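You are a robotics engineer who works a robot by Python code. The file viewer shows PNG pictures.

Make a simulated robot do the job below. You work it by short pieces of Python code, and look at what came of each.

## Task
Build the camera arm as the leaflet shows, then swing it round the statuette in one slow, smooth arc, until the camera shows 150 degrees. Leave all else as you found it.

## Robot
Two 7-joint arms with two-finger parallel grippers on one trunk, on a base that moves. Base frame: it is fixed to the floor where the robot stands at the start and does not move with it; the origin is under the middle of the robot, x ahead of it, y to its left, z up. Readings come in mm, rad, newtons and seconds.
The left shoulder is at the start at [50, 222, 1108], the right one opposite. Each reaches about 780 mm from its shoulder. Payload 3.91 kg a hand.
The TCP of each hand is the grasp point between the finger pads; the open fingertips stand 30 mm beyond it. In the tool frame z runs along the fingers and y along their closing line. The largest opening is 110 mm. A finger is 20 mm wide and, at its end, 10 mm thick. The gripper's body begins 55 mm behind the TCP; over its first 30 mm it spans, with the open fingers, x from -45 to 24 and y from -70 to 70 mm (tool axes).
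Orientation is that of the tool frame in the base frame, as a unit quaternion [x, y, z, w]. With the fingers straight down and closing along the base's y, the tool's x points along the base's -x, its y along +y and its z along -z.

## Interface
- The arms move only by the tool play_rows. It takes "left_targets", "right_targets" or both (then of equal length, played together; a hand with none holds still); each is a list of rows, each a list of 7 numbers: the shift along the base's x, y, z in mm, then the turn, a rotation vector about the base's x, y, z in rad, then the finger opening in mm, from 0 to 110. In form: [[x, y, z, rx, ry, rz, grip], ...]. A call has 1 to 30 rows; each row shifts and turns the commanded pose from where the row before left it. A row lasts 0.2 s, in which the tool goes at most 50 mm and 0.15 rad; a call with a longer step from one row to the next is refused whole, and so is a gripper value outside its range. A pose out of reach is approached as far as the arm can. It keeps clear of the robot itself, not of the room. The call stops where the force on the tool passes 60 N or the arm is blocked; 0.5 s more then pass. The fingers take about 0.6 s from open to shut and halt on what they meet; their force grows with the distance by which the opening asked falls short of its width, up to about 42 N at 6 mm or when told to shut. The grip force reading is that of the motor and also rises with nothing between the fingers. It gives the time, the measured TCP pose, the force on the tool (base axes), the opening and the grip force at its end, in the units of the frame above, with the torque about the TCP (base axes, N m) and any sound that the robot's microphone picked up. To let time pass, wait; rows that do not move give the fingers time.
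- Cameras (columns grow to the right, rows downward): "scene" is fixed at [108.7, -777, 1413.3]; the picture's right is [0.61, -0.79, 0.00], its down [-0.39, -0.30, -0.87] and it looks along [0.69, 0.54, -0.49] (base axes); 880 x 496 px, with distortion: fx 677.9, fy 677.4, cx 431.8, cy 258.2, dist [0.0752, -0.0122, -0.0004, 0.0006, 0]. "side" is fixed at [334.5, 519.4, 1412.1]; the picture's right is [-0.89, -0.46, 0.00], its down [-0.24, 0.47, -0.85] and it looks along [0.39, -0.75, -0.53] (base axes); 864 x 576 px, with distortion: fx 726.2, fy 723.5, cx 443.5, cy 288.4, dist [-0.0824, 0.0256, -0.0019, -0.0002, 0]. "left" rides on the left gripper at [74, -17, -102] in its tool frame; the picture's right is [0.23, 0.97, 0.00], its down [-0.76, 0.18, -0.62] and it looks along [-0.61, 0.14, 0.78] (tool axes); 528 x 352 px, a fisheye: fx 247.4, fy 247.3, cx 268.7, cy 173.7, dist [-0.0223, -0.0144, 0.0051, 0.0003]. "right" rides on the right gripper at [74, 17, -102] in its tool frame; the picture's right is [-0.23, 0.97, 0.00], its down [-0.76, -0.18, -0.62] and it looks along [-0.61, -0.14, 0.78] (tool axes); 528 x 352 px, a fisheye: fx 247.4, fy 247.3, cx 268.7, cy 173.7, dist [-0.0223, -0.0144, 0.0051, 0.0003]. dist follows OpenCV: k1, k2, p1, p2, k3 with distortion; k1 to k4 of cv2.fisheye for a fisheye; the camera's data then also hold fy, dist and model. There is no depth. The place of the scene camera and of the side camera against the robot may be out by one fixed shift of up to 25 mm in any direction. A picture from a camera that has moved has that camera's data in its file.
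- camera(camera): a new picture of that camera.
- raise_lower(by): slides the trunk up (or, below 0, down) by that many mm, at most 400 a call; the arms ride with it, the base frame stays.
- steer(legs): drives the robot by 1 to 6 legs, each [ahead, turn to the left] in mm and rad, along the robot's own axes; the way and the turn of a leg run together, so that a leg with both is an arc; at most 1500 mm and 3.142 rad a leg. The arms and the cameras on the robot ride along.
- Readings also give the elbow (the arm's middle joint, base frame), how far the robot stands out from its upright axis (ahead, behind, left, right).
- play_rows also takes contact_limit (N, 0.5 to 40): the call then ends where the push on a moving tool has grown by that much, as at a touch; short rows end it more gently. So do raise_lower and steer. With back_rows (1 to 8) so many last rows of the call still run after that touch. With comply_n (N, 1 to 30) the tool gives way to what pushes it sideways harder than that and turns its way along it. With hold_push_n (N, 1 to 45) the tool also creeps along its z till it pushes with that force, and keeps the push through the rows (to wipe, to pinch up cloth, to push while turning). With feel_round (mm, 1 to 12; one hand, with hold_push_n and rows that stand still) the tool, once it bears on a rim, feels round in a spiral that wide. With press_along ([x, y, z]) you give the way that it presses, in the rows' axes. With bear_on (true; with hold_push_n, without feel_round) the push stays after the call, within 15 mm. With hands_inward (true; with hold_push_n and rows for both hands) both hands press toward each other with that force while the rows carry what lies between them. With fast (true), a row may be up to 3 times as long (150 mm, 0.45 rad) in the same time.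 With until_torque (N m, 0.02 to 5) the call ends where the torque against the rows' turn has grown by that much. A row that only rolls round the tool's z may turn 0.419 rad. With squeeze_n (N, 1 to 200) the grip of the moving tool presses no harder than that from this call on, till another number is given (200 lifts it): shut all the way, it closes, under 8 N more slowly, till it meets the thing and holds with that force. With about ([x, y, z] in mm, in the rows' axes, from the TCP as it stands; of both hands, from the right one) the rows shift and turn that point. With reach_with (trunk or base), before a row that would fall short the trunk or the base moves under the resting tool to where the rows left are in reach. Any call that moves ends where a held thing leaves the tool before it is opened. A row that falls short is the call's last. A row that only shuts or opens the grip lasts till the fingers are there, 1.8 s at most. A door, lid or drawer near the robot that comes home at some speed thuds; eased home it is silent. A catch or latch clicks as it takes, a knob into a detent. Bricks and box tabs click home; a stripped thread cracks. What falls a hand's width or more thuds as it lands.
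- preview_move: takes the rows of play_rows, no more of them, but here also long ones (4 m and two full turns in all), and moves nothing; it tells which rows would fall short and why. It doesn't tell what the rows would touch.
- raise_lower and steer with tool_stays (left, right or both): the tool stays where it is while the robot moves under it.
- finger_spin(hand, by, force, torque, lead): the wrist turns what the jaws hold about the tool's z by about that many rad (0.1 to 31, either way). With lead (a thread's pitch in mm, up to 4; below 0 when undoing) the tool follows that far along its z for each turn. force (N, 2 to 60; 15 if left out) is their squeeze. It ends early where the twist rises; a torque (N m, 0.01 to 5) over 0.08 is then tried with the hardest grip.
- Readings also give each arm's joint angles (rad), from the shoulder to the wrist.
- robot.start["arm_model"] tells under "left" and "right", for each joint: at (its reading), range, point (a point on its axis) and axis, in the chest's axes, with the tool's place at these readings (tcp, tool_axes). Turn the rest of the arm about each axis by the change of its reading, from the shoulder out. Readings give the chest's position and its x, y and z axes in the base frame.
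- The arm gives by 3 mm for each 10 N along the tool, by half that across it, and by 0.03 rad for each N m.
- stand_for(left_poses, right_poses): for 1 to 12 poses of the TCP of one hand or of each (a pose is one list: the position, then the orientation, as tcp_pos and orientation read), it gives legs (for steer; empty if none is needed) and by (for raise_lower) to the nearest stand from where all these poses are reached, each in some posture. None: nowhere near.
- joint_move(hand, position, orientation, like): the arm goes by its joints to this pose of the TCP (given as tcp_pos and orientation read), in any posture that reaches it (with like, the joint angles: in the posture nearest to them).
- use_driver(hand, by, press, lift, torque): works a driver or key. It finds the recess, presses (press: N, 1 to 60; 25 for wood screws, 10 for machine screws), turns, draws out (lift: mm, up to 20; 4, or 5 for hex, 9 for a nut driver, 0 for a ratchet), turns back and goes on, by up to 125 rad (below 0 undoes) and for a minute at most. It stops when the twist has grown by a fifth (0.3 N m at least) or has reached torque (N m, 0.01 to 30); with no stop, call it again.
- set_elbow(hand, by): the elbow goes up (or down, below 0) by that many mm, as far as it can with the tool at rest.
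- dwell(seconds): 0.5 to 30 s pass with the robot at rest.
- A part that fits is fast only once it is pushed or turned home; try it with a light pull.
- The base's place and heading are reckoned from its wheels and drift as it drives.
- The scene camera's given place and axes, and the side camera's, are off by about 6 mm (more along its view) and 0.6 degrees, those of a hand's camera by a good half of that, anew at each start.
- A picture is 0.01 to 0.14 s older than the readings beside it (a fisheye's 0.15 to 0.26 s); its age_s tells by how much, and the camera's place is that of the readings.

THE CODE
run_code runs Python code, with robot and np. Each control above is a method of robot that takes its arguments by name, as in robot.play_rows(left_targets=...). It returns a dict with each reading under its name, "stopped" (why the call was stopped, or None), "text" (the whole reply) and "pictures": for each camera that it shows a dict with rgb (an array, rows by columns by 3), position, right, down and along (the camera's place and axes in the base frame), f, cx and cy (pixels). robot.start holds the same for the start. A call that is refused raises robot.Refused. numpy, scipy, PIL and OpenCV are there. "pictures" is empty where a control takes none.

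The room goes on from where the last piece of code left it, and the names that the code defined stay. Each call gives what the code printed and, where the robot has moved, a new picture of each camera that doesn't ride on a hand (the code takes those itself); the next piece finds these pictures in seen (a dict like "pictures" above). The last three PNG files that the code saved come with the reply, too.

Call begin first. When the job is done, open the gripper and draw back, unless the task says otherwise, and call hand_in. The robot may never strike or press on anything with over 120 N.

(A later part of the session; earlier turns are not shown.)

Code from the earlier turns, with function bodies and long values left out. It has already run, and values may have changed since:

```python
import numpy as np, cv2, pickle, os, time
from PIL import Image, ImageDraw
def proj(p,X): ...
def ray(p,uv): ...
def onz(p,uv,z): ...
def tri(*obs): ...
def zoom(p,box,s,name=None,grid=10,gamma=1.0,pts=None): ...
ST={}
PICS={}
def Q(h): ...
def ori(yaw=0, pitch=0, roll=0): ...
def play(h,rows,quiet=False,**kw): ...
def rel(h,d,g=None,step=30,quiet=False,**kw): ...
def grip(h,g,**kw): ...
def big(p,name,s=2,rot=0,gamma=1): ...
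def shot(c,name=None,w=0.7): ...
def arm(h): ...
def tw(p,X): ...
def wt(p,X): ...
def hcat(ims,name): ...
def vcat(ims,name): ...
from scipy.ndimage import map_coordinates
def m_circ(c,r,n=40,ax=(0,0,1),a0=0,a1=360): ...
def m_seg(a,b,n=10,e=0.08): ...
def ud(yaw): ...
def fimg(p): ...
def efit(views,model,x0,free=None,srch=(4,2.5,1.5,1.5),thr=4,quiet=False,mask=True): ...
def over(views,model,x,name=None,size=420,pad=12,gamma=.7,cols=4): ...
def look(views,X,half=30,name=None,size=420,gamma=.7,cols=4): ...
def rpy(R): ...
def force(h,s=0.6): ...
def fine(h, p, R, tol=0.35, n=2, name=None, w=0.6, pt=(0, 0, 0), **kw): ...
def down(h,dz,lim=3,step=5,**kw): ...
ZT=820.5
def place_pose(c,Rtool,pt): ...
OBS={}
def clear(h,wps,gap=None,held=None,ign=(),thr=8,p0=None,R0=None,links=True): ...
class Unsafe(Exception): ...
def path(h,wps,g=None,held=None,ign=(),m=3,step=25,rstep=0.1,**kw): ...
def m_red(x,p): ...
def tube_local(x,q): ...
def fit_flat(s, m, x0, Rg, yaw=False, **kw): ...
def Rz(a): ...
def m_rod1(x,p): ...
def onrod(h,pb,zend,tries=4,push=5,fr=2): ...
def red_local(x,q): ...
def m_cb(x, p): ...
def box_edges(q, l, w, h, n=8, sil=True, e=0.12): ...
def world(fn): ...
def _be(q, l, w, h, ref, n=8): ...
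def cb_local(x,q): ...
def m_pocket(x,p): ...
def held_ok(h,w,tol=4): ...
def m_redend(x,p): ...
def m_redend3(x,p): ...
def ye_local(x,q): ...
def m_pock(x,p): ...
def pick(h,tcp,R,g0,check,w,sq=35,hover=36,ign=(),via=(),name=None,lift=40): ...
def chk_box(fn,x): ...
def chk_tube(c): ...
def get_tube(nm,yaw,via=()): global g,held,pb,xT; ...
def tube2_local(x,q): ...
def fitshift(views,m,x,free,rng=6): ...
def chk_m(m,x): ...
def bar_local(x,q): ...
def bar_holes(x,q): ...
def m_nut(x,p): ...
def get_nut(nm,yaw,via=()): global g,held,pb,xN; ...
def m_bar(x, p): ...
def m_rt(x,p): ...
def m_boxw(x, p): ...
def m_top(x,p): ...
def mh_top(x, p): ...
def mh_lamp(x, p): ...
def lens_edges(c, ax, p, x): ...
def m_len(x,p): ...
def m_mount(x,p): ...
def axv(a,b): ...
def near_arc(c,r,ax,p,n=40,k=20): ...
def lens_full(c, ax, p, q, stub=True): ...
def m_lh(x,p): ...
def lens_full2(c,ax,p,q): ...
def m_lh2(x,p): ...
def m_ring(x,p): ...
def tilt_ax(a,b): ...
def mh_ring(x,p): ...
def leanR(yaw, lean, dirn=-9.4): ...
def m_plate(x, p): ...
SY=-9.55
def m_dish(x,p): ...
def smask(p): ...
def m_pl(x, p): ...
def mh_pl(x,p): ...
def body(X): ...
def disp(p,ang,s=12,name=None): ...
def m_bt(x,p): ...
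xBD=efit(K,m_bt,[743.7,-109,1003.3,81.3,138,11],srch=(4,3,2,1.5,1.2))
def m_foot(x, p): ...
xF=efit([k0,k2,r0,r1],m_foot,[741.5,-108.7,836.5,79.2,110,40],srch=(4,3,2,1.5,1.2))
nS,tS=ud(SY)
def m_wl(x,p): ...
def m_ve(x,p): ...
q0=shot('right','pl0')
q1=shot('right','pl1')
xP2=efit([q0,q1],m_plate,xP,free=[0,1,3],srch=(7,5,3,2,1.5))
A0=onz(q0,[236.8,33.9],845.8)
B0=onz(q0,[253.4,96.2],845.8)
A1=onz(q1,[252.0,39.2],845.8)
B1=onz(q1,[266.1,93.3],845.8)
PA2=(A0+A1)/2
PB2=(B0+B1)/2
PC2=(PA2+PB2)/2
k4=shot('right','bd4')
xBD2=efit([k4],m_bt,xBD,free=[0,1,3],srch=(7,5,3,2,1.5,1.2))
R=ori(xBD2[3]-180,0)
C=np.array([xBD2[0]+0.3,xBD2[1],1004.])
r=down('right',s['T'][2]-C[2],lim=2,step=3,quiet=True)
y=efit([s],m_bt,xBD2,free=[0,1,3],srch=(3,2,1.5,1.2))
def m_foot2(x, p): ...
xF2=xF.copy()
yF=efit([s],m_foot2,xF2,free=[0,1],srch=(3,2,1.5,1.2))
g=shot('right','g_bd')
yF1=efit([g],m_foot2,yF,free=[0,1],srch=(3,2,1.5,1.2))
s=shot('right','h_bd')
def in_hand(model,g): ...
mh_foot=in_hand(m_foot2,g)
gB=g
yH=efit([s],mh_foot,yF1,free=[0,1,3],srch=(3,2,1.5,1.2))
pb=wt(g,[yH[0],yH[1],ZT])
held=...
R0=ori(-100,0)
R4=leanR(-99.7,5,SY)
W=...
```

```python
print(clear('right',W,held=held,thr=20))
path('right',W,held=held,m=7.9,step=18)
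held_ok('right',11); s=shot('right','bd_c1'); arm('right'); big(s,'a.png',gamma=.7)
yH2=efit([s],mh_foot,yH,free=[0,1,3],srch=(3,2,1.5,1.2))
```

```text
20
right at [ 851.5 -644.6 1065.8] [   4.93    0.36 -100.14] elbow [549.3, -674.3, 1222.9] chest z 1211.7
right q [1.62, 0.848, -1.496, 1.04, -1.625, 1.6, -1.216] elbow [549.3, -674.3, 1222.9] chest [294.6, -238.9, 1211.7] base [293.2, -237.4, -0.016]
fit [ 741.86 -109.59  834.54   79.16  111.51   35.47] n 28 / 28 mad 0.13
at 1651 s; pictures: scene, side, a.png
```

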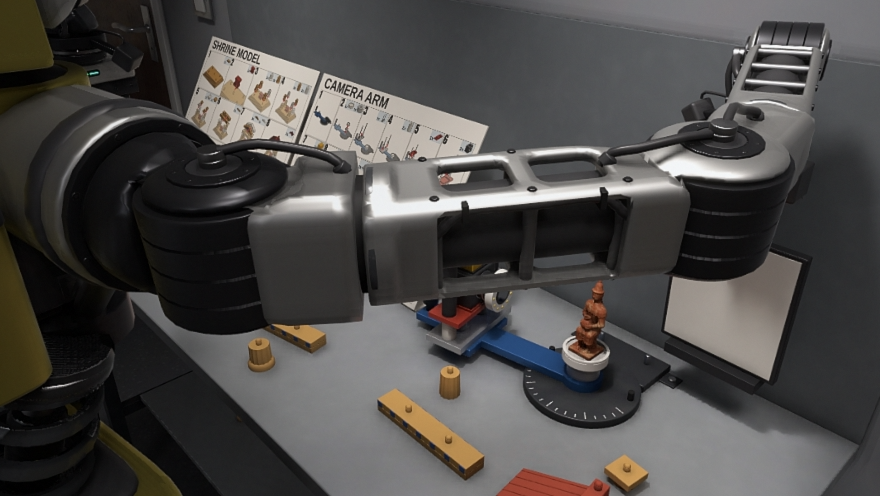

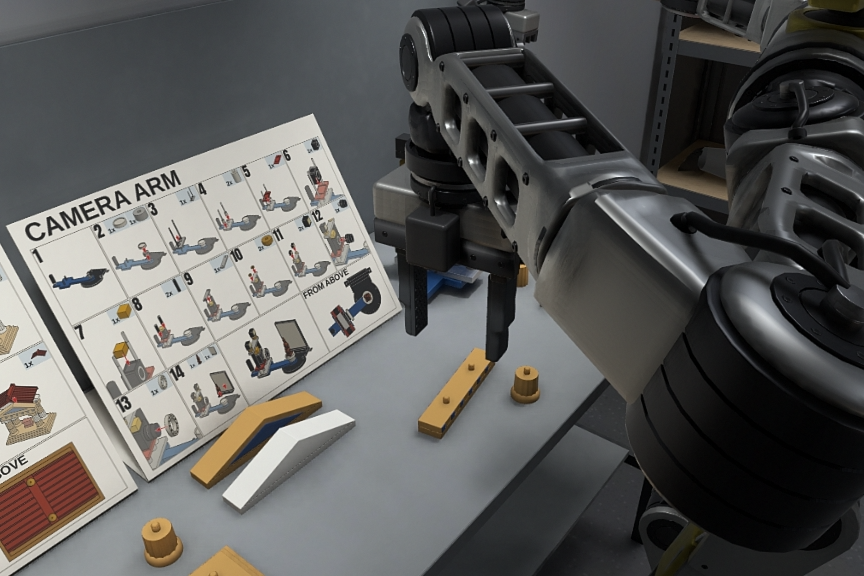

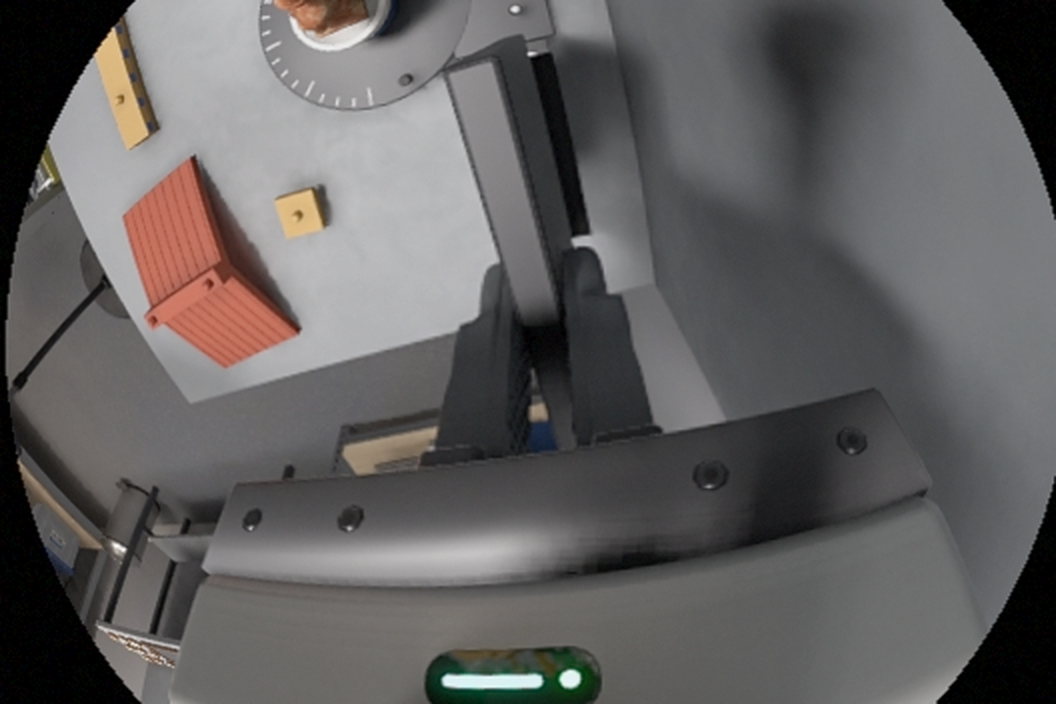

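```python
pb=wt(gB,[(yH[0]+yH2[0])/2,(yH[1]+yH2[1])/2,ZT]); print(pb, rpy(gB['R']))
R3=leanR(-99.5,3.2,SY); F0=np.array([*PC2[:2],0.])
W=[(place_pose(F0+[0,0,872]-tS*40-nS*3,R4,pb),R4),(place_pose(F0+[0,0,862],R3,pb),R3)]
print(clear('right',W,held=held,thr=25))
r=path('right',W,held=held,m=5,step=5,contact_limit=3); print(r['stopped'])
s=fine('right',F0+[0,0,858],R3,pt=pb,n=1,name='bd_over',contact_limit=3); print(tw(s,pb)); arm('right')
yH3=efit([s],mh_foot,yH2,free=[0,1,3],srch=(3,2,1.5,1.2))
zoom(s,[190,0,380,170],5.5,'a.png',gamma=.6,pts=np.r_[proj(s,m_plate(xP2,s)[:,:3]),proj(s,mh_foot(yH3,s)[:,:3])])
```

```text
[  1.9    0.2  183.25] [   0.03   -0.06 -100.58]
  close: {('body', 'wall'): (11.4, [884.0, -526.0, 1045.0]), ('wrist', 'wall'): (24.9, [884.0, -526.0, 1045.0])}
11.4
right at [ 883.8 -524.8 1045.2] [  3.17   0.01 -99.33] elbow [599.5, -609.8, 1217.5] chest z 1211.7
None
fine err [-0.35  0.17 -0.69] [ 0.12  0.06 -0.2 ]
[ 895.14 -526.74  858.7 ]
right q [1.576, 0.581, -1.503, 0.97, -1.639, 1.583, -1.033] elbow [601.3, -610.8, 1214.0] chest [294.6, -238.8, 1211.7] base [293.2, -237.4, -0.016]
fit [ 743.44 -110.45  834.54   78.84  111.51   35.47] n 27 / 28 mad 0.24
at 1659 s; pictures: scene, side, a.png
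```

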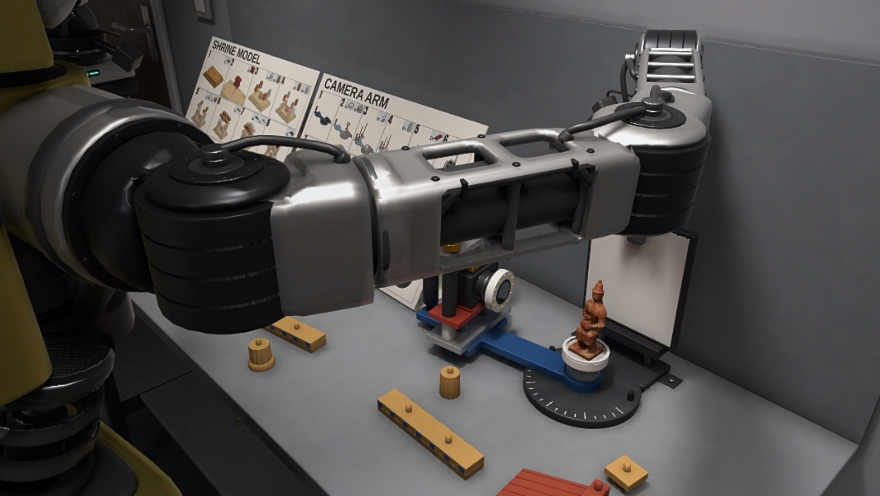

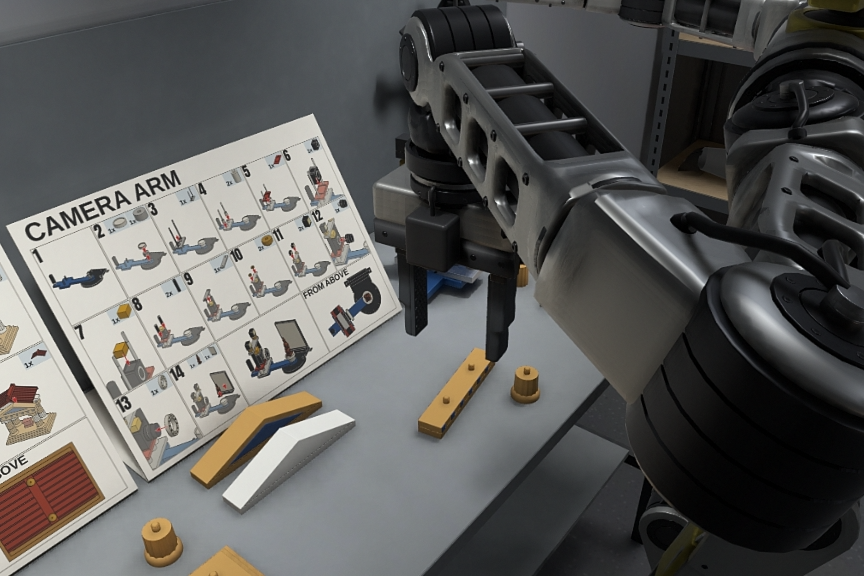

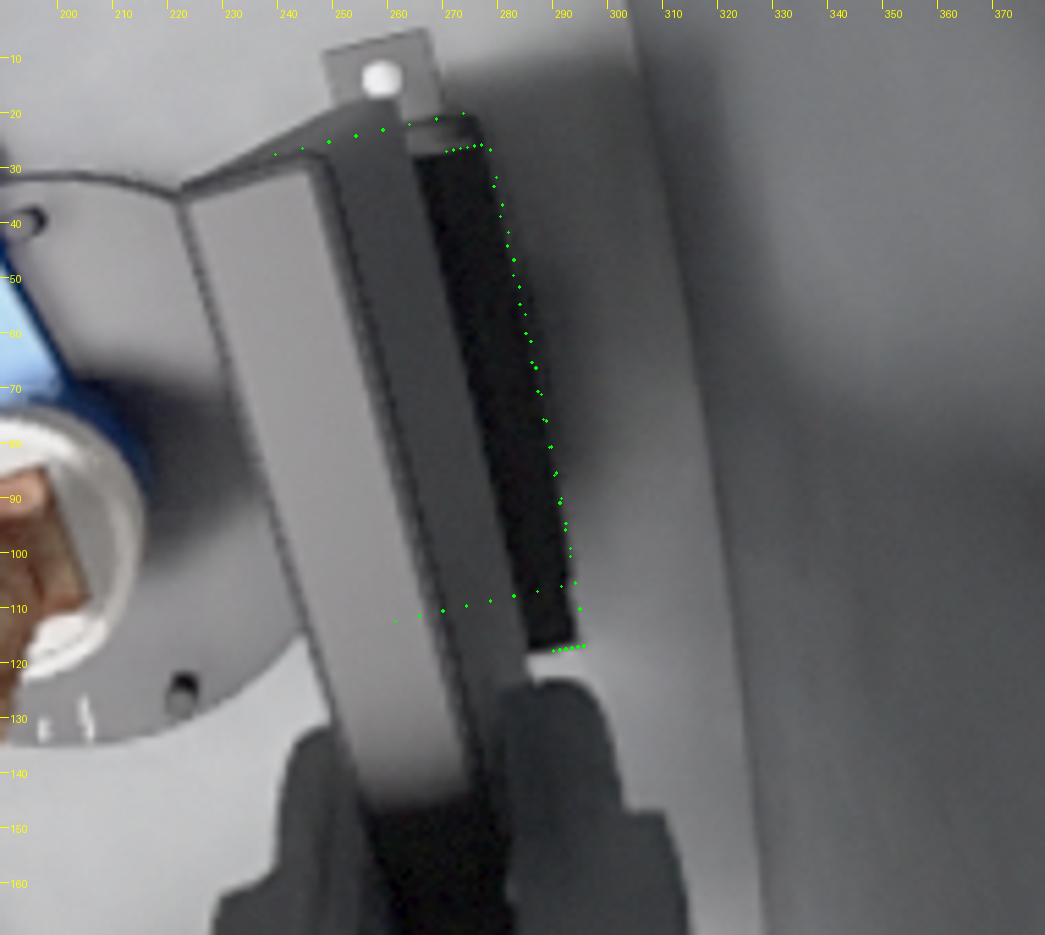

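```python
print(onz(q0,[230.2,3.3],827),onz(q1,[247.0,11.1],827),onz(s,[258.9,13.9],827))
e=F0-tw(s,pb); e[2]=0; print(e)
r=rel('right',e+[0,0,-8],step=2,contact_limit=3,quiet=True); s=shot('right'); print(tw(s,pb),r['stopped'])
r=down('right',21,lim=3,step=1); s=shot('right','bd_dn'); print(tw(s,pb),ST['right_wrist_force'],ST['right_torque'])
```

```text
[ 910.46 -456.45  827.  ] [ 910.37 -456.82  827.  ] [ 910.78 -456.32  827.  ]
[-0.55  0.5   0.  ]
[ 894.58 -525.46  850.81] None
   >> stopped in row 20 (right hand): the force on the tool changed by as much as was asked; the commanded pose now lies on the row's line, as far along as the tool got
right p [ 882.7 -523.9 1016.4] rpy [  3.51  -0.12 -99.34] F [0.4, 0.7, -2.3] T [-0.03, -0.07, -0.09] gap 11.9 gf 41.7 t 1665.5 STOP stopped in row 20 (right hand): the force on the tool changed by as much as was asked; the commanded pose now lies on the row's line, as far along as the tool got
[ 895.11 -525.62  833.53] [0.8, -1.6, -2.1] [-0.05, -0.09, -0.02]
at 1666 s; pictures: scene, side
```

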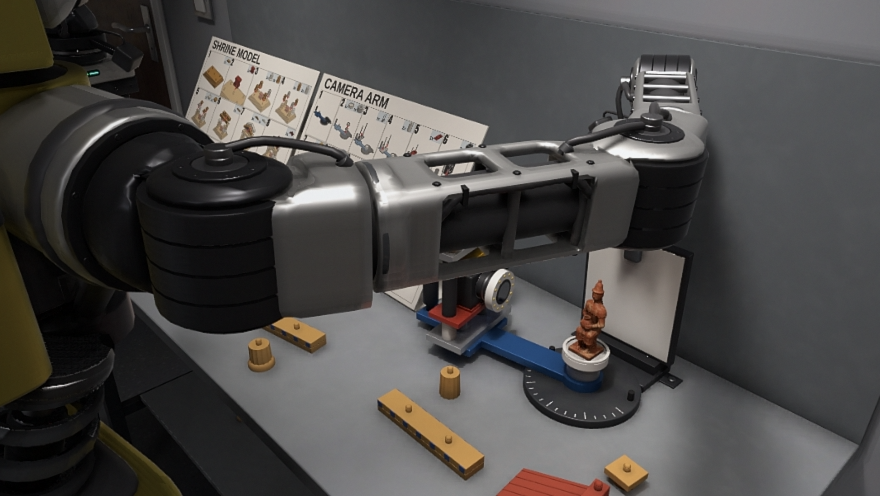

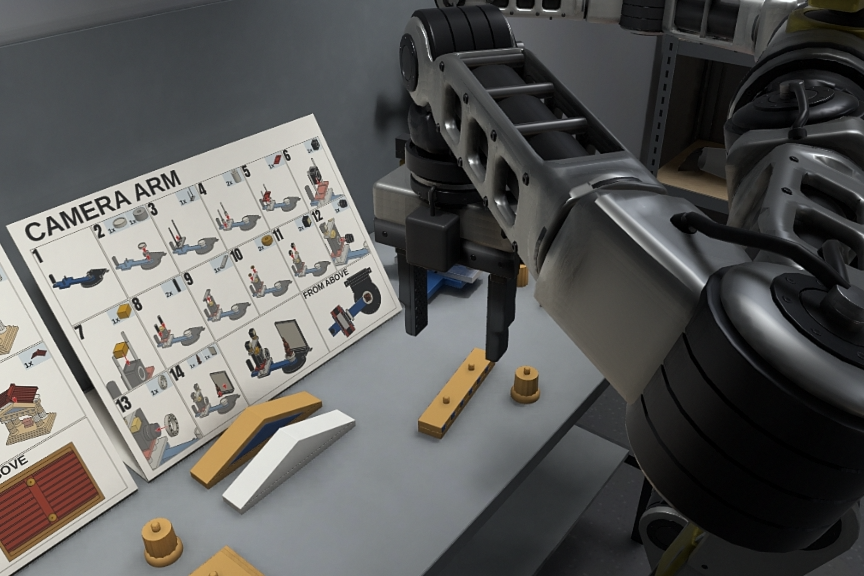

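```python
ab=(s['R'].apply(pb)).tolist(); rv=np.radians(1.3)*tS/6
r=play('right',[[0,0,0,*rv,0]]*6,about=ab,contact_limit=4); s=shot('right'); print(tw(s,pb),rpy(s['R']))
print(clear('right',[(s['T'],s['R'])],thr=25))
r=down('right',5,lim=5,step=0.7); s=shot('right','bd_dn2'); print(tw(s,pb),ST['right_wrist_force'],ST['right_torque'])
```

```text
right p [ 886.8 -524.5 1016. ] rpy [  2.19   0.1  -99.49] F [0.7, 0.7, -3.7] T [0.02, -0.14, -0.04] gap 11.9 gf 42.2 t 1668.0 
[ 894.76 -524.32  832.92] [  2.45   0.1  -99.43]
  close: {('body', 'wall'): (8.4, [886.0, -525.0, 1016.0]), ('wrist', 'wall'): (20.2, [886.0, -525.0, 1016.0])}
8.4
   >> stopped in row 6 (right hand): the force on the tool changed by as much as was asked; the commanded pose now lies on the row's line, as far along as the tool got
right p [ 886.6 -525.5 1017.2] rpy [  2.36  -0.05 -99.49] F [1.9, 0.3, -2.1] T [-0.02, -0.16, -0.1] gap 11.9 gf 42.1 t 1670.3 STOP stopped in row 6 (right hand): the force on the tool changed by as much as was asked; the commanded pose now lies on the row's line, as far along as the tool got
[ 895.14 -525.79  833.89] [2.6, 0.4, -2.2] [-0.04, -0.26, -0.12]
at 1671 s; pictures: scene, side
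```

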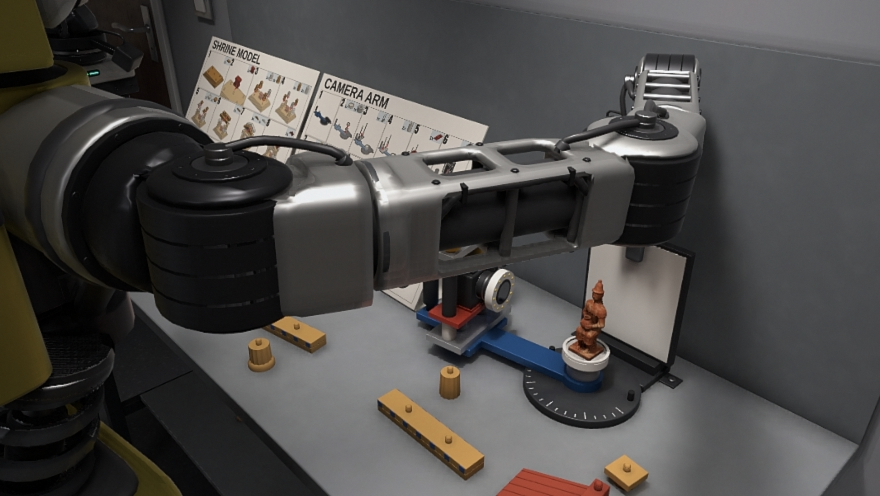

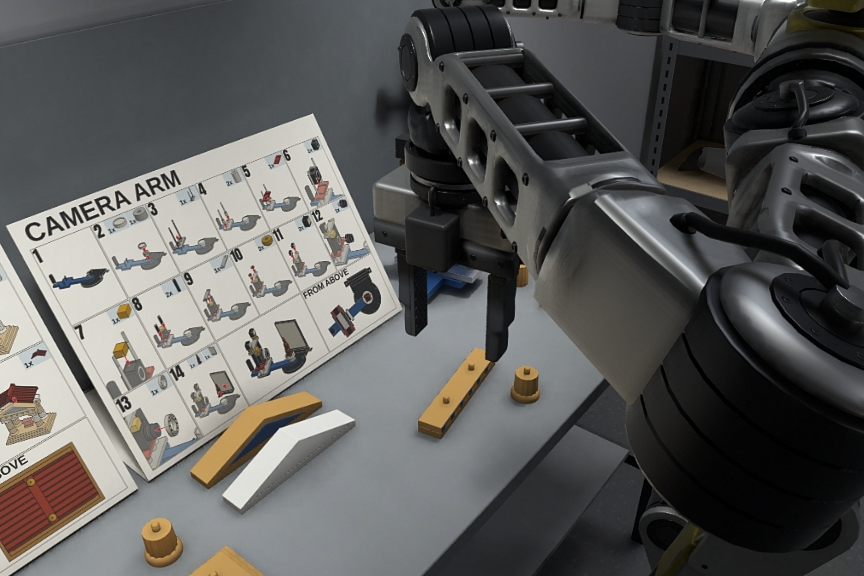

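```python
play('right',[[0,0,0,0,0,0,g_] for g_ in (11,14.5,18,21.5,25,28.5,32,36,40,46)],squeeze_n=200)
s=shot('right','bd_rel',w=1.5)
rel('right',[0,0,45],step=6,contact_limit=3)
path('right',[(np.array([872,-523,1070.]),leanR(-99.5,8,SY))],g=46)
s2=shot('right','bd_up')
x0=np.array([PC2[0]-0.6,PC2[1],1014.2,80.2,139.68,10.43])
y=efit([s,s2],m_bt,x0,free=[0,1,2,3],srch=(7,5,3,2,1.5,1.2)); over([s,s2],m_bt,y,'a.png',size=640,pad=20,gamma=.6); print((y[:2]-PC2[:2])@nS[:2],(y[:2]-PC2[:2])@tS[:2])
```

```text
right p [ 885.6 -525.7 1015.6] rpy [  2.11   0.02 -99.82] F [1.2, -0.2, -0.1] T [-0.05, 0.0, -0.01] gap 45.3 gf 0.0 t 1673.7 
right p [ 889.1 -526.7 1060.3] rpy [  2.11   0.02 -99.82] F [0.0, -0.3, 0.3] T [-0.01, 0.03, 0.0] gap 45.3 gf 0.0 t 1677.9 
right at [ 870.9 -522.2 1070.4] [  8.24  -0.23 -99.29] elbow [584.6, -632.2, 1224.9] chest z 1211.7
fit [ 894.38 -528.01 1013.54   80.34  139.68   10.43] n 79 / 112 mad 0.31
0.08438373588321386 -1.777988300808097
at 1679 s; pictures: scene, side, a.png
```

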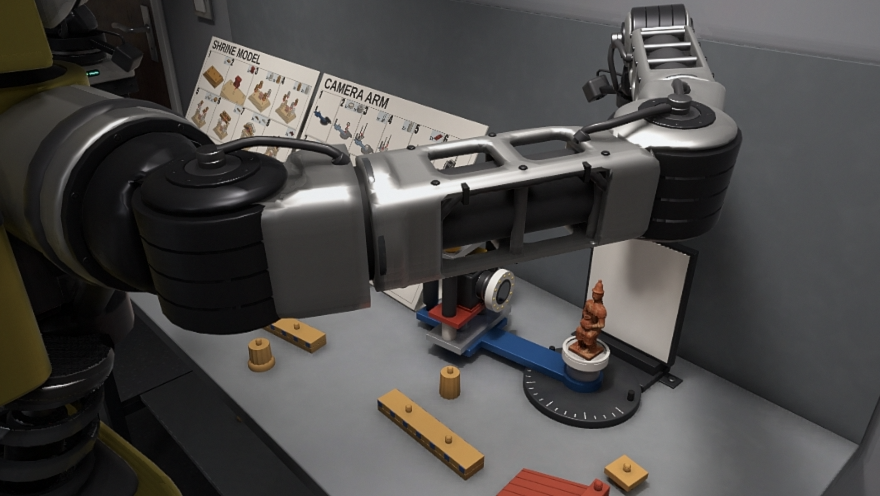

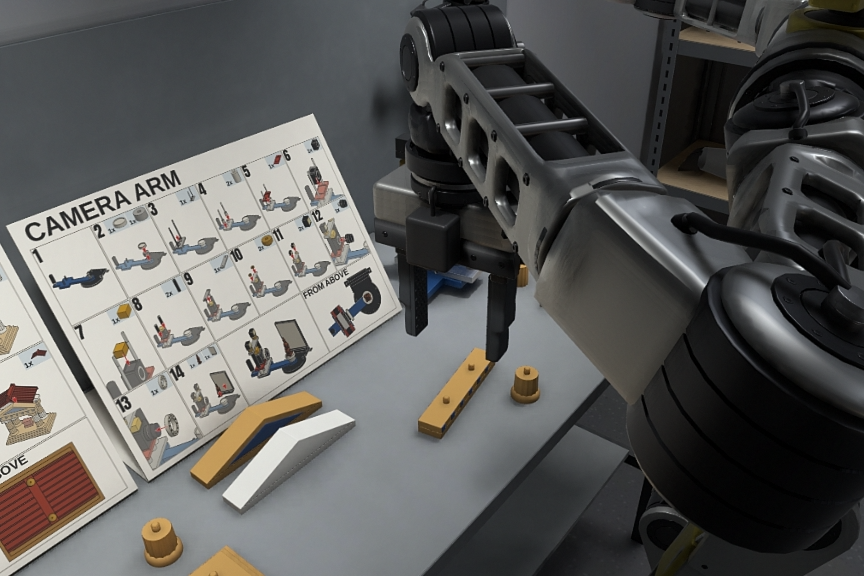

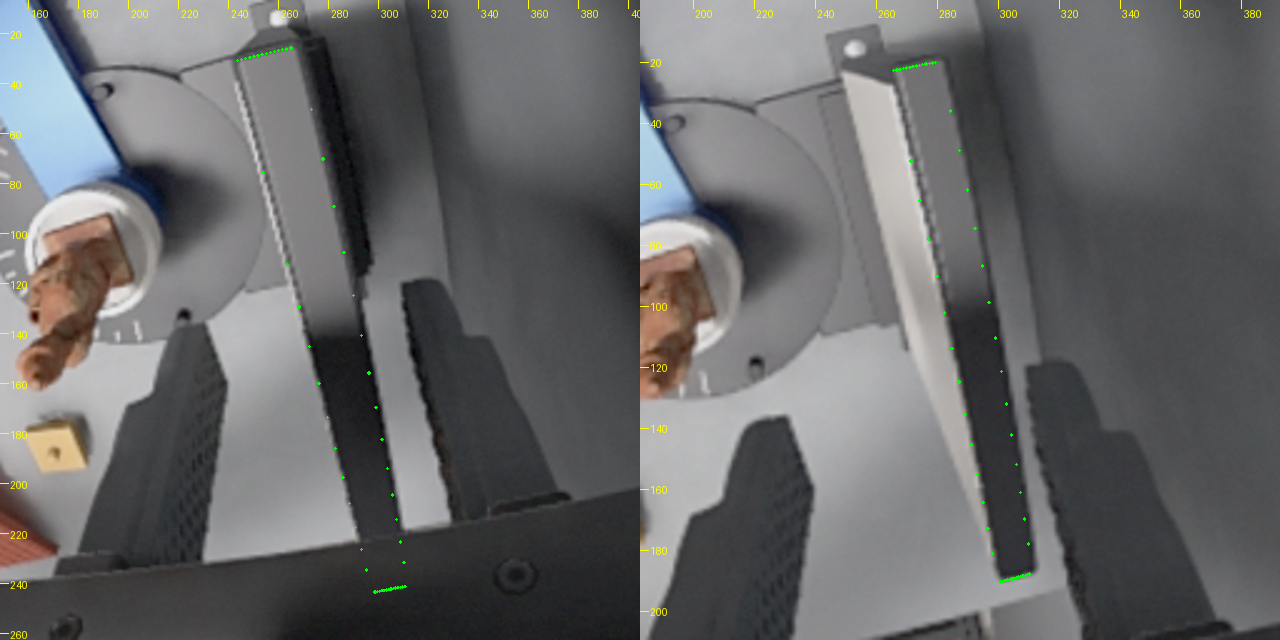

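```python
OBS['screen']=('box',894.4,-527,80.3,140,12,1014.3)
Rp_=ori(SY,10); tipc=np.array([10,0,30.])*[0.0,0,1]
path('right',[(np.array([850,-520,1085.]),leanR(-60,10,SY)),(place_pose([894.6,-526.5,1035],Rp_,tipc),Rp_)],g=4,m=7.9)
s=fine('right',[897.5,-527,1022],Rp_,pt=tipc,n=1)
r=down('right',10,lim=3,step=1); s=shot('right'); print(tw(s,[10,0,30]),tw(s,[0,0,30]))
r=play('right',[[0,0,0,0,0,0,4]]*6,hold_push_n=12,press_along=[0,0,-1]); s=shot('right'); print(tw(s,[10,0,30]))
rel('right',[0,0,45],step=10)
```

```text
right at [ 888.4 -526.  1065. ] [ -0.09 -10.02  -9.43] elbow [586.7, -627.6, 1222.7] chest z 1211.7
fine err [ 0.6   0.87 -0.53] [0.16 0.16 0.05]
   >> stopped in row 6 (right hand): the force on the tool changed by as much as was asked; the commanded pose now lies on the row's line, as far along as the tool got
right p [ 892.2 -526.2 1048.8] rpy [ -0.07 -10.13  -9.55] F [0.2, -0.3, -0.1] T [0.03, 0.02, -0.04] gap 3.1 gf 0.1 t 1686.8 STOP stopped in row 6 (right hand): the force on the tool changed by as much as was asked; the commanded pose now lies on the row's line, as far along as the tool got
[ 888.13 -526.17 1016.88] [ 897.83 -527.81 1018.64]
right p [ 892.  -526.2 1048.7] rpy [  0.08 -10.59  -9.57] F [-0.8, -1.3, 12.1] T [-0.08, 0.08, 0.01] gap 2.8 gf 0.1 t 1688.8 
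[ 888.99 -526.03 1016.81]
right p [ 891.8 -524.9 1085.4] rpy [ -0.08 -10.14  -9.43] F [0.1, 0.0, 0.5] T [-0.02, 0.01, 0.01] gap 3.2 gf 0.1 t 1690.9
at 1691 s; pictures: scene, side
```

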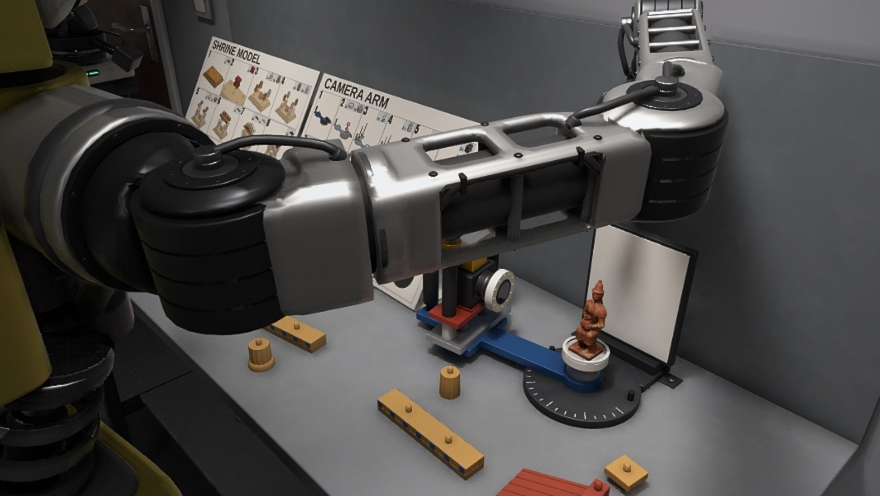

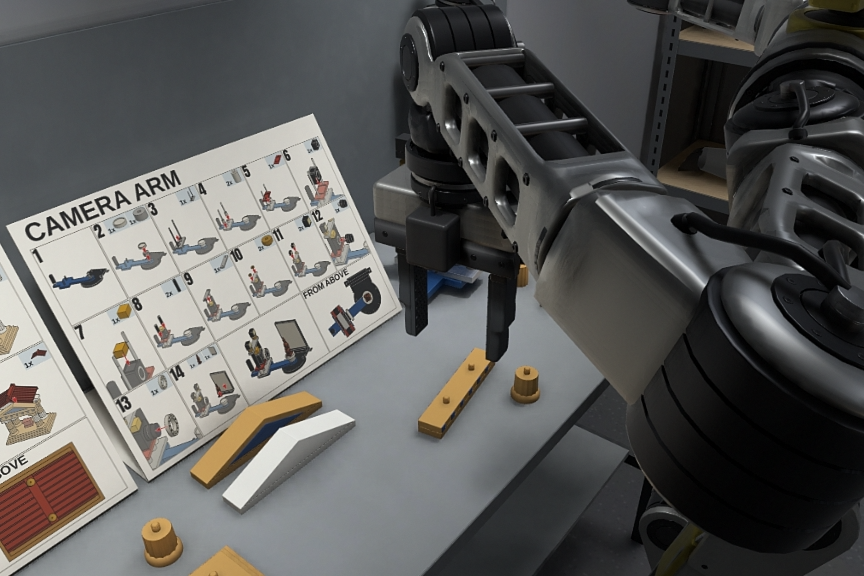

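```python
for nm,x0 in (('bd4',xBD2),('bd_up',y)):
    efit([PICS[nm]],m_bt,x0,free=[0,1,2,3],srch=(3,2,1.5,1.2))
grip('right',60,quiet=True)
OBS['foot']=('box',894.6,-526.2,80.3,112,36,848)
path('right',[(np.array([800,-620,1080.]),ori(-60,0)),(np.array([780,-690,1040.]),ori(-150,0)),(np.array([790,-690,1000.]),ori(-240,0)),(np.array([830,-650,900.]),ori(-290,30)),(np.array([850,-625,872.]),ori(-295,42))],g=60,m=7.9)
f0=shot('right','foot0'); arm('right'); big(f0,'a.png',gamma=.6)
look([f0],[885,-580,835],35,'b.png',size=900,gamma=.4)
```

```text
fit [ 741.79 -110.27 1004.62   79.03  139.68   10.43] n 56 / 56 mad 0.30
fit [ 894.55 -527.71 1013.81   80.34  139.68   10.43] n 47 / 56 mad 0.13
right at [ 850.6 -626.3  871.7] [  0.5  -41.75  64.64] elbow [538.8, -657.7, 1104.5] chest z 1214.9
right q [1.042, 0.759, -1.19, 0.559, -1.002, 1.222, 1.492] elbow [538.6, -652.9, 1105.3] chest [292.0, -238.9, 1214.9] base [293.2, -237.4, -0.016]
at 1704 s; pictures: scene, side, a.png, b.png
```

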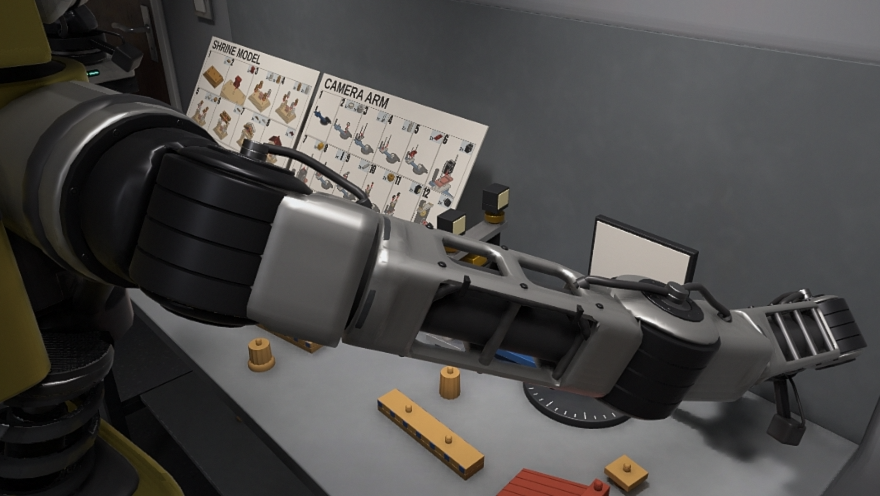

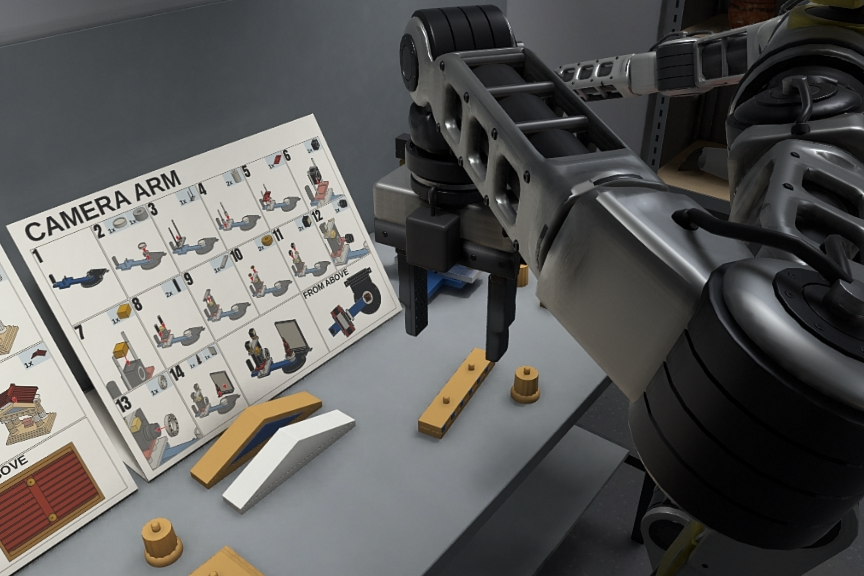

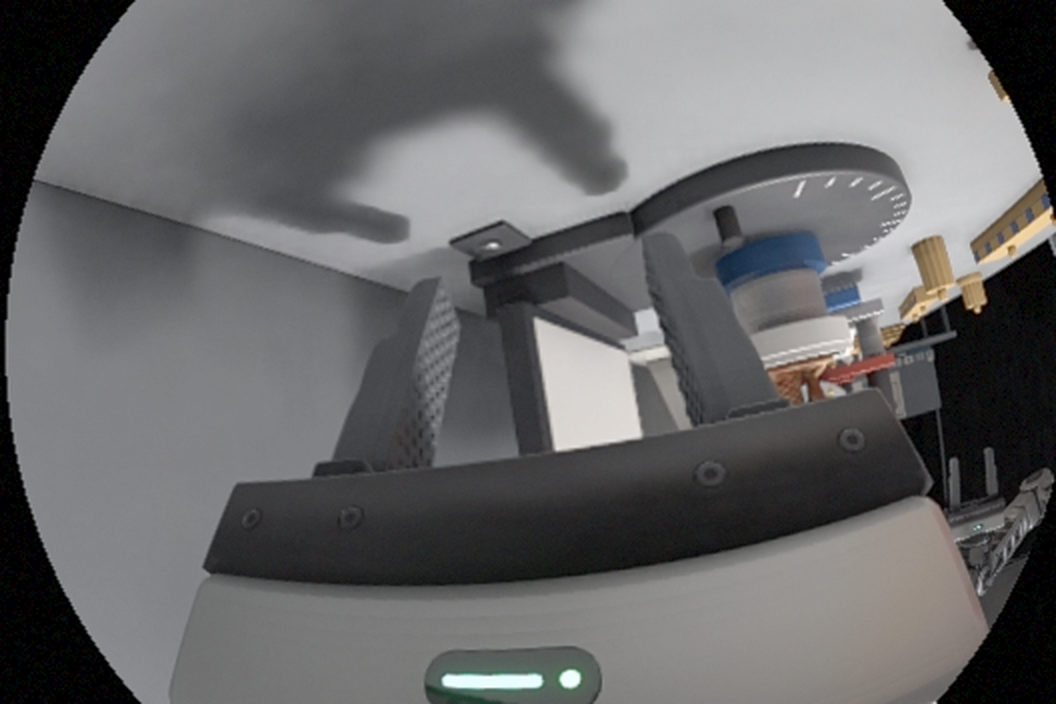

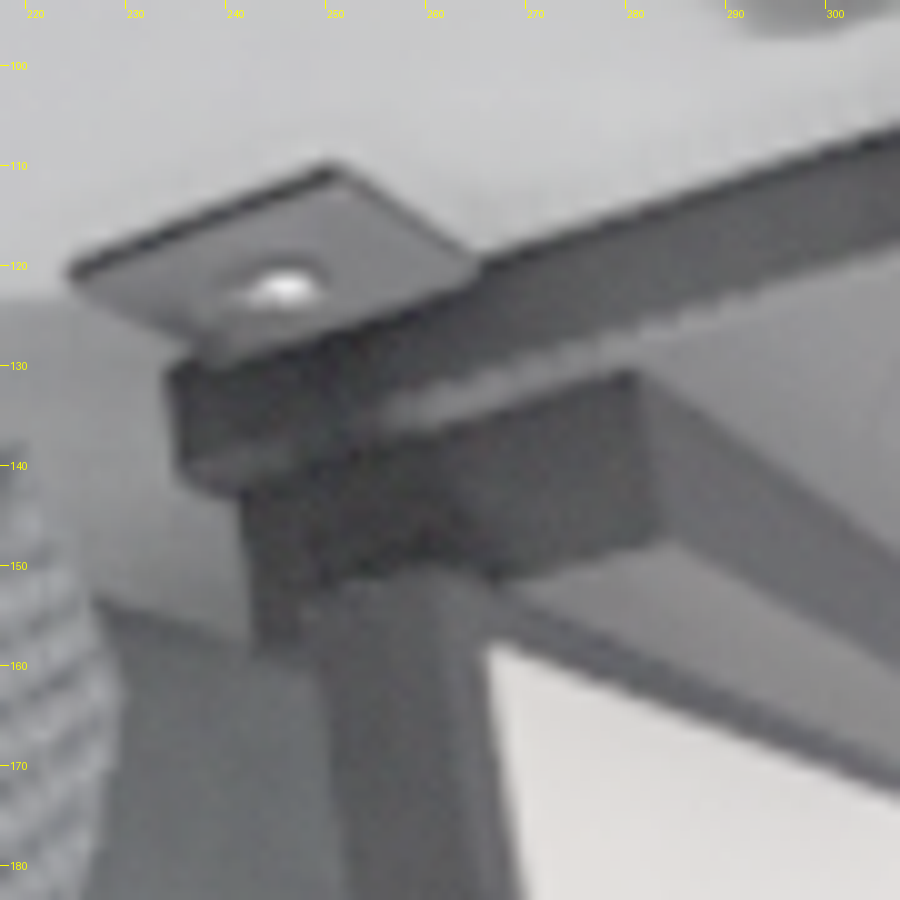

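```python
def on_t(p,uv,t):
    d=ray(p,uv); o=p['position']; k=(t-(o-F0)@tS)/(d@tS); X=o+k*d; return np.array([(X-F0)@nS,X[2]]).round(2)
img=fimg(f0).mean(2)
for col in (270,275,279):
    prof=map_coordinates(img,[np.arange(110,156,.25),np.full(184,col)],order=1); gr=np.abs(prof[4:]-prof[:-4]); rows=np.arange(110,156,.25)[2:-2]
    pk=[rows[i] for i in range(2,len(gr)-2) if gr[i]==gr[max(0,i-6):i+7].max() and gr[i]>4]; print(col,pk)
    print('  on plate side',[on_t(f0,[col,r_],-60)[1] for r_ in pk],' on foot end',[on_t(f0,[col,r_],-55.9)[1] for r_ in pk])
print(f0['position'])
```

```text
270 [np.float64(112.5), np.float64(117.5), np.float64(129.5), np.float64(133.5), np.float64(151.5)]
  on plate side [np.float64(817.86), np.float64(821.89), np.float64(831.3), np.float64(834.38), np.float64(847.87)]  on foot end [np.float64(815.86), np.float64(819.98), np.float64(829.64), np.float64(832.79), np.float64(846.63)]
275 [np.float64(116.5), np.float64(127.5), np.float64(131.5), np.float64(150.5)]
  on plate side [np.float64(822.39), np.float64(830.96), np.float64(834.02), np.float64(848.16)]  on foot end [np.float64(820.5), np.float64(829.29), np.float64(832.42), np.float64(846.92)]
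279 [np.float64(114.5), np.float64(126.5), np.float64(130.5), np.float64(148.5)]
  on plate side [np.float64(821.84), np.float64(831.14), np.float64(834.18), np.float64(847.51)]  on foot end [np.float64(819.93), np.float64(829.48), np.float64(832.59), np.float64(846.26)]
[ 785.82 -732.3   896.74]
at 1704 s; pictures: none, as the robot has not moved
```

```python
path('right',[(np.array([830,-650,900.]),ori(-290,30)),(np.array([790,-690,1000.]),ori(-240,0)),(np.array([740,-680,1040.]),ori(-150,0)),(np.array([680,-640,1010.]),ori(-60,0)),(np.array([640,-617,960.]),ori(-10,0))],g=60,m=7.9)
u0=shot('right','sh0')
path('right',[(np.array([590,-610,930.]),ori(-90,0))],g=60,m=7.9)
u1=shot('right','sh1')
path('right',[(np.array([660,-430,950.]),ori(-30,0))],g=60,m=7.9)
u2=shot('right','sh2')
path('right',[(np.array([620,-420,930.]),ori(-95,0))],g=60,m=7.9)
u3=shot('right','sh3')
vcat([hcat([Image.fromarray(p['rgb']).resize((792,528),Image.LANCZOS) for p in q],None) for q in((u0,u1),(u2,u3))],'a.png')
PICS['scene_before']=seen['scene']
```

```text
right at [ 640.4 -616.9  960.7] [-0.33 -0.14 -9.76] elbow [390.2, -753.7, 1198.4] chest z 1213.6
right at [ 589.9 -609.6  930.9] [  0.16  -0.   -89.84] elbow [357.0, -759.0, 1204.9] chest z 1213.6
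right at [ 660.2 -428.7  948.2] [  0.     0.   -30.02] elbow [526.9, -686.0, 1147.9] chest z 1216.5
right at [ 619.8 -421.7  930.7] [ -0.18   0.48 -95.43] elbow [505.3, -689.3, 1125.0] chest z 1216.5
at 1728 s; pictures: scene, side, a.png
```

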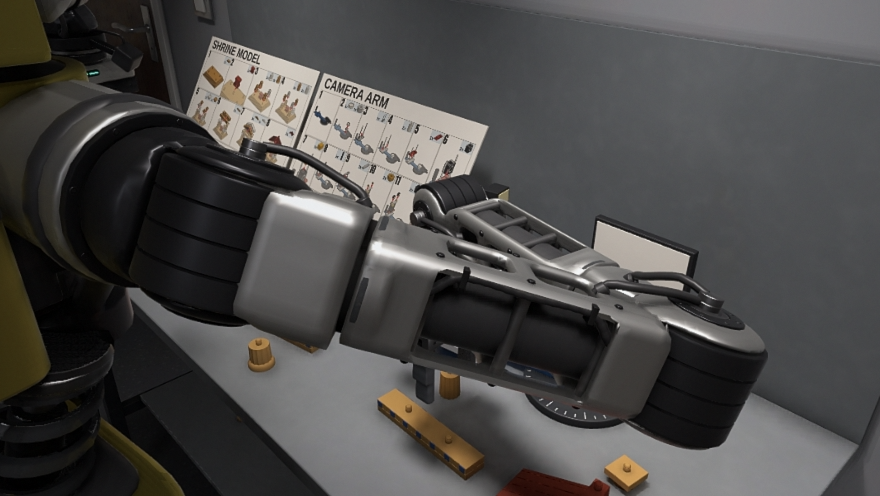

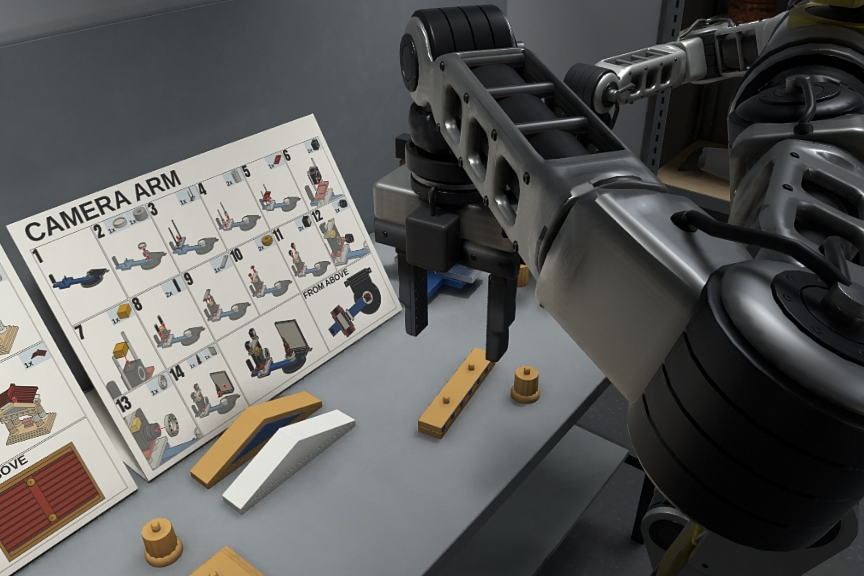

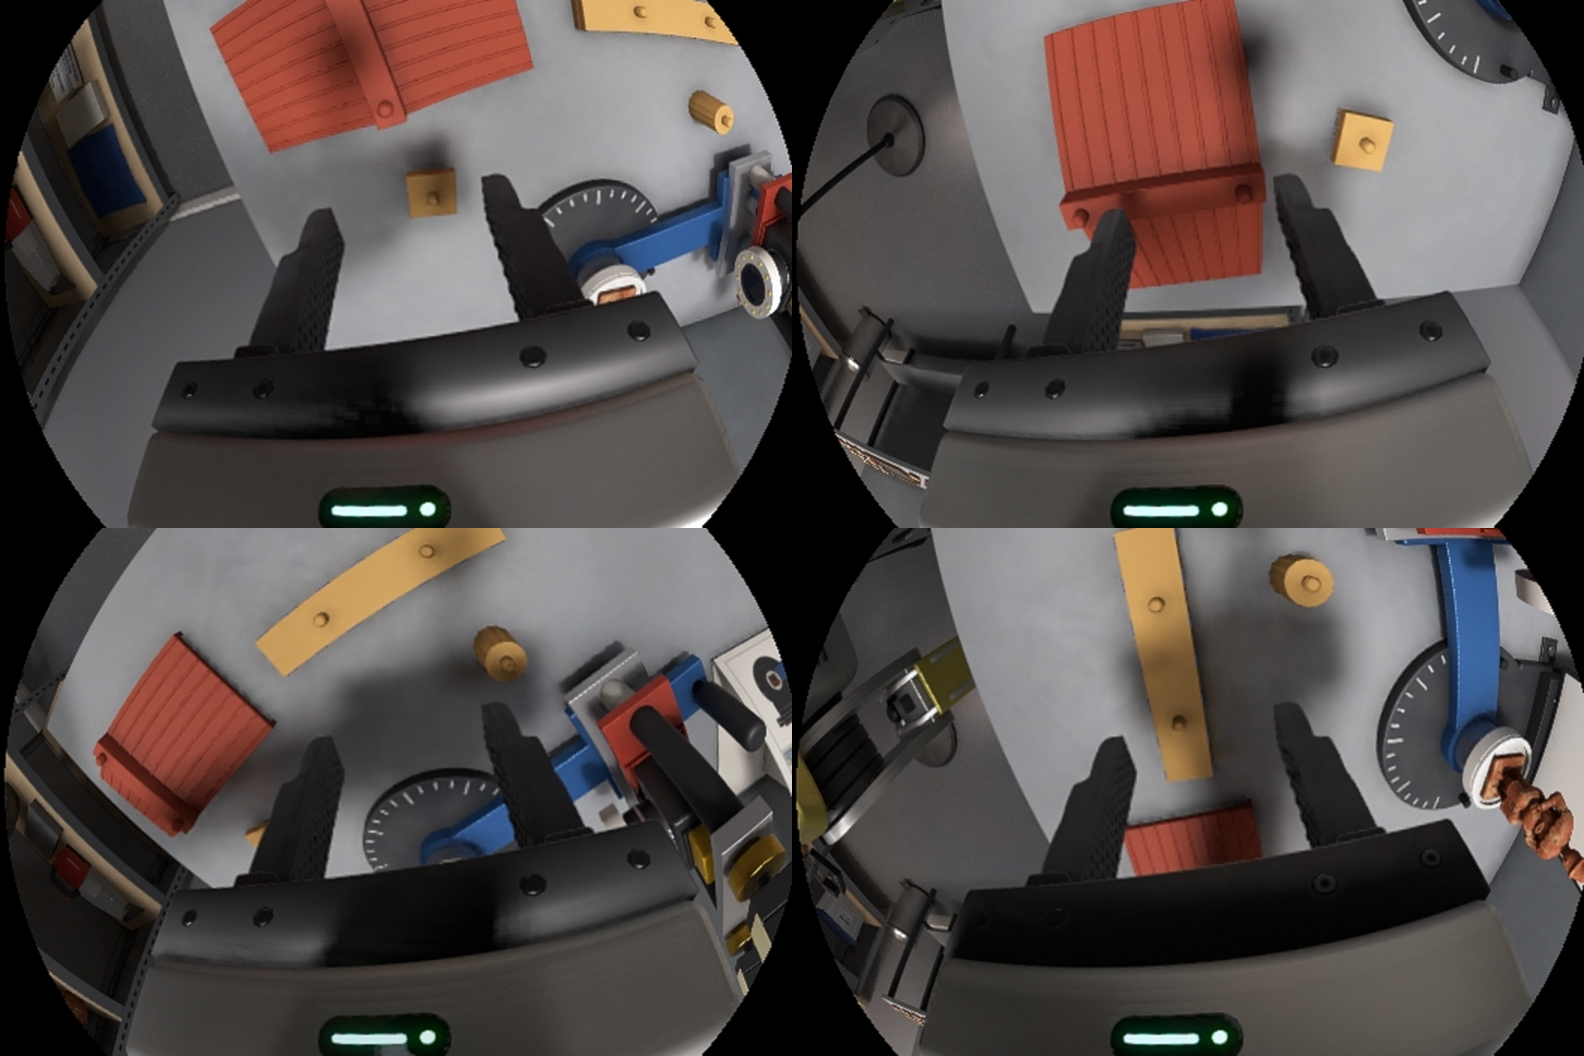

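```python
def px(i,x,y): return [(x-792*(i%2))/1.5,(y-528*(i//2))/1.5]
U=[u0,u1,u2,u3]
print('cap peg',tri((u0,px(0,433,199)),(u1,px(1,1368,145))))
print('cap corner',tri((u0,px(0,457,213)),(u1,px(1,1392,118))),tri((u0,px(0,410,217)),(u1,px(1,1383,171))))
print('roof peg',tri((u0,px(0,386,109)),(u1,px(1,1244,193))),'ridge corner',tri((u0,px(0,406,121)),(u1,px(1,1266,175))))
print('roof eave',tri((u0,px(0,532,68)),(u2,px(2,274,725))),tri((u1,px(1,1045,37)),(u2,px(2,177,634))),tri((u0,px(0,271,152)),(u1,px(1,1261,272))))
print('beam pegs',tri((u2,px(2,321,620)),(u3,px(3,1179,723))),tri((u2,px(2,427,551)),(u3,px(3,1157,604))),'corner',tri((u2,px(2,284,676)),(u3,px(3,1212,776))))
print('col peg',tri((u2,px(2,508,665)),(u3,px(3,1312,584))))
```

```text
cap peg (array([ 687.74, -618.65,  843.72]), [0.1, 0.1])
cap corner (array([ 710.67, -607.78,  832.31]), [0.7, 0.7]) (array([ 700.56, -640.35,  836.42]), [1.0, 1.0])
roof peg (array([ 609.98, -616.62,  881.27]), [0.1, 0.1]) ridge corner (array([ 621.06, -610.59,  878.38]), [0.4, 0.4])
roof eave (array([ 627.43, -526.21,  827.04]), [0.4, 0.4]) (array([ 525.5 , -520.61,  826.3 ]), [2.0, 2.0]) (array([ 614.41, -707.64,  833.02]), [0.1, 0.1])
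beam pegs (array([ 602.23, -440.75,  844.07]), [0.3, 0.3]) (array([ 614.11, -372.21,  843.96]), [0.0, 0.0]) corner (array([ 608.87, -483.79,  841.8 ]), [0.1, 0.1])
col peg (array([ 687.77, -380.12,  860.71]), [0.3, 0.3])
at 1728 s; pictures: none, as the robot has not moved
```

```python
xCap=efit([u0,u1],m_top,[687.7,-618.6,836.5,-17,35,35],srch=(4,3,2,1.5))
xRid=efit([u0,u1],m_top,[570,-616.5,876,-3,106,18],srch=(5,4,3,2,1.5))
xBeam=efit([u2,u3],m_top,[608.2,-406.5,838.5,80.2,160,28],srch=(4,3,2,1.5))
def m_col(x,p): return m_circ(x[:3],x[3],32)
xCol=efit([u2,u3,u0],m_col,[687.8,-380.1,854,13],srch=(3,2,1.5))
vcat([hcat([over([u0,u1],m_top,xCap,size=380),over([u0,u1],m_top,xRid,size=380)],None),hcat([over([u2,u3],m_top,xBeam,size=380),over([u2,u3],m_col,xCol,size=380)],None)],'a.png')
```

```text
fit [ 687.28 -618.96  838.91  -16.33   32.79   32.71] n 80 / 80 mad 0.10
fit [ 569.61 -614.49  876.68   -3.66  101.83   15.18] n 61 / 80 mad 0.32
fit [ 607.61 -406.64  840.21   80.29  154.32   29.3 ] n 59 / 80 mad 0.28
fit [ 687.76 -379.96  854.84   12.11] n 96 / 96 mad 0.22
at 1728 s; pictures: a.png
```

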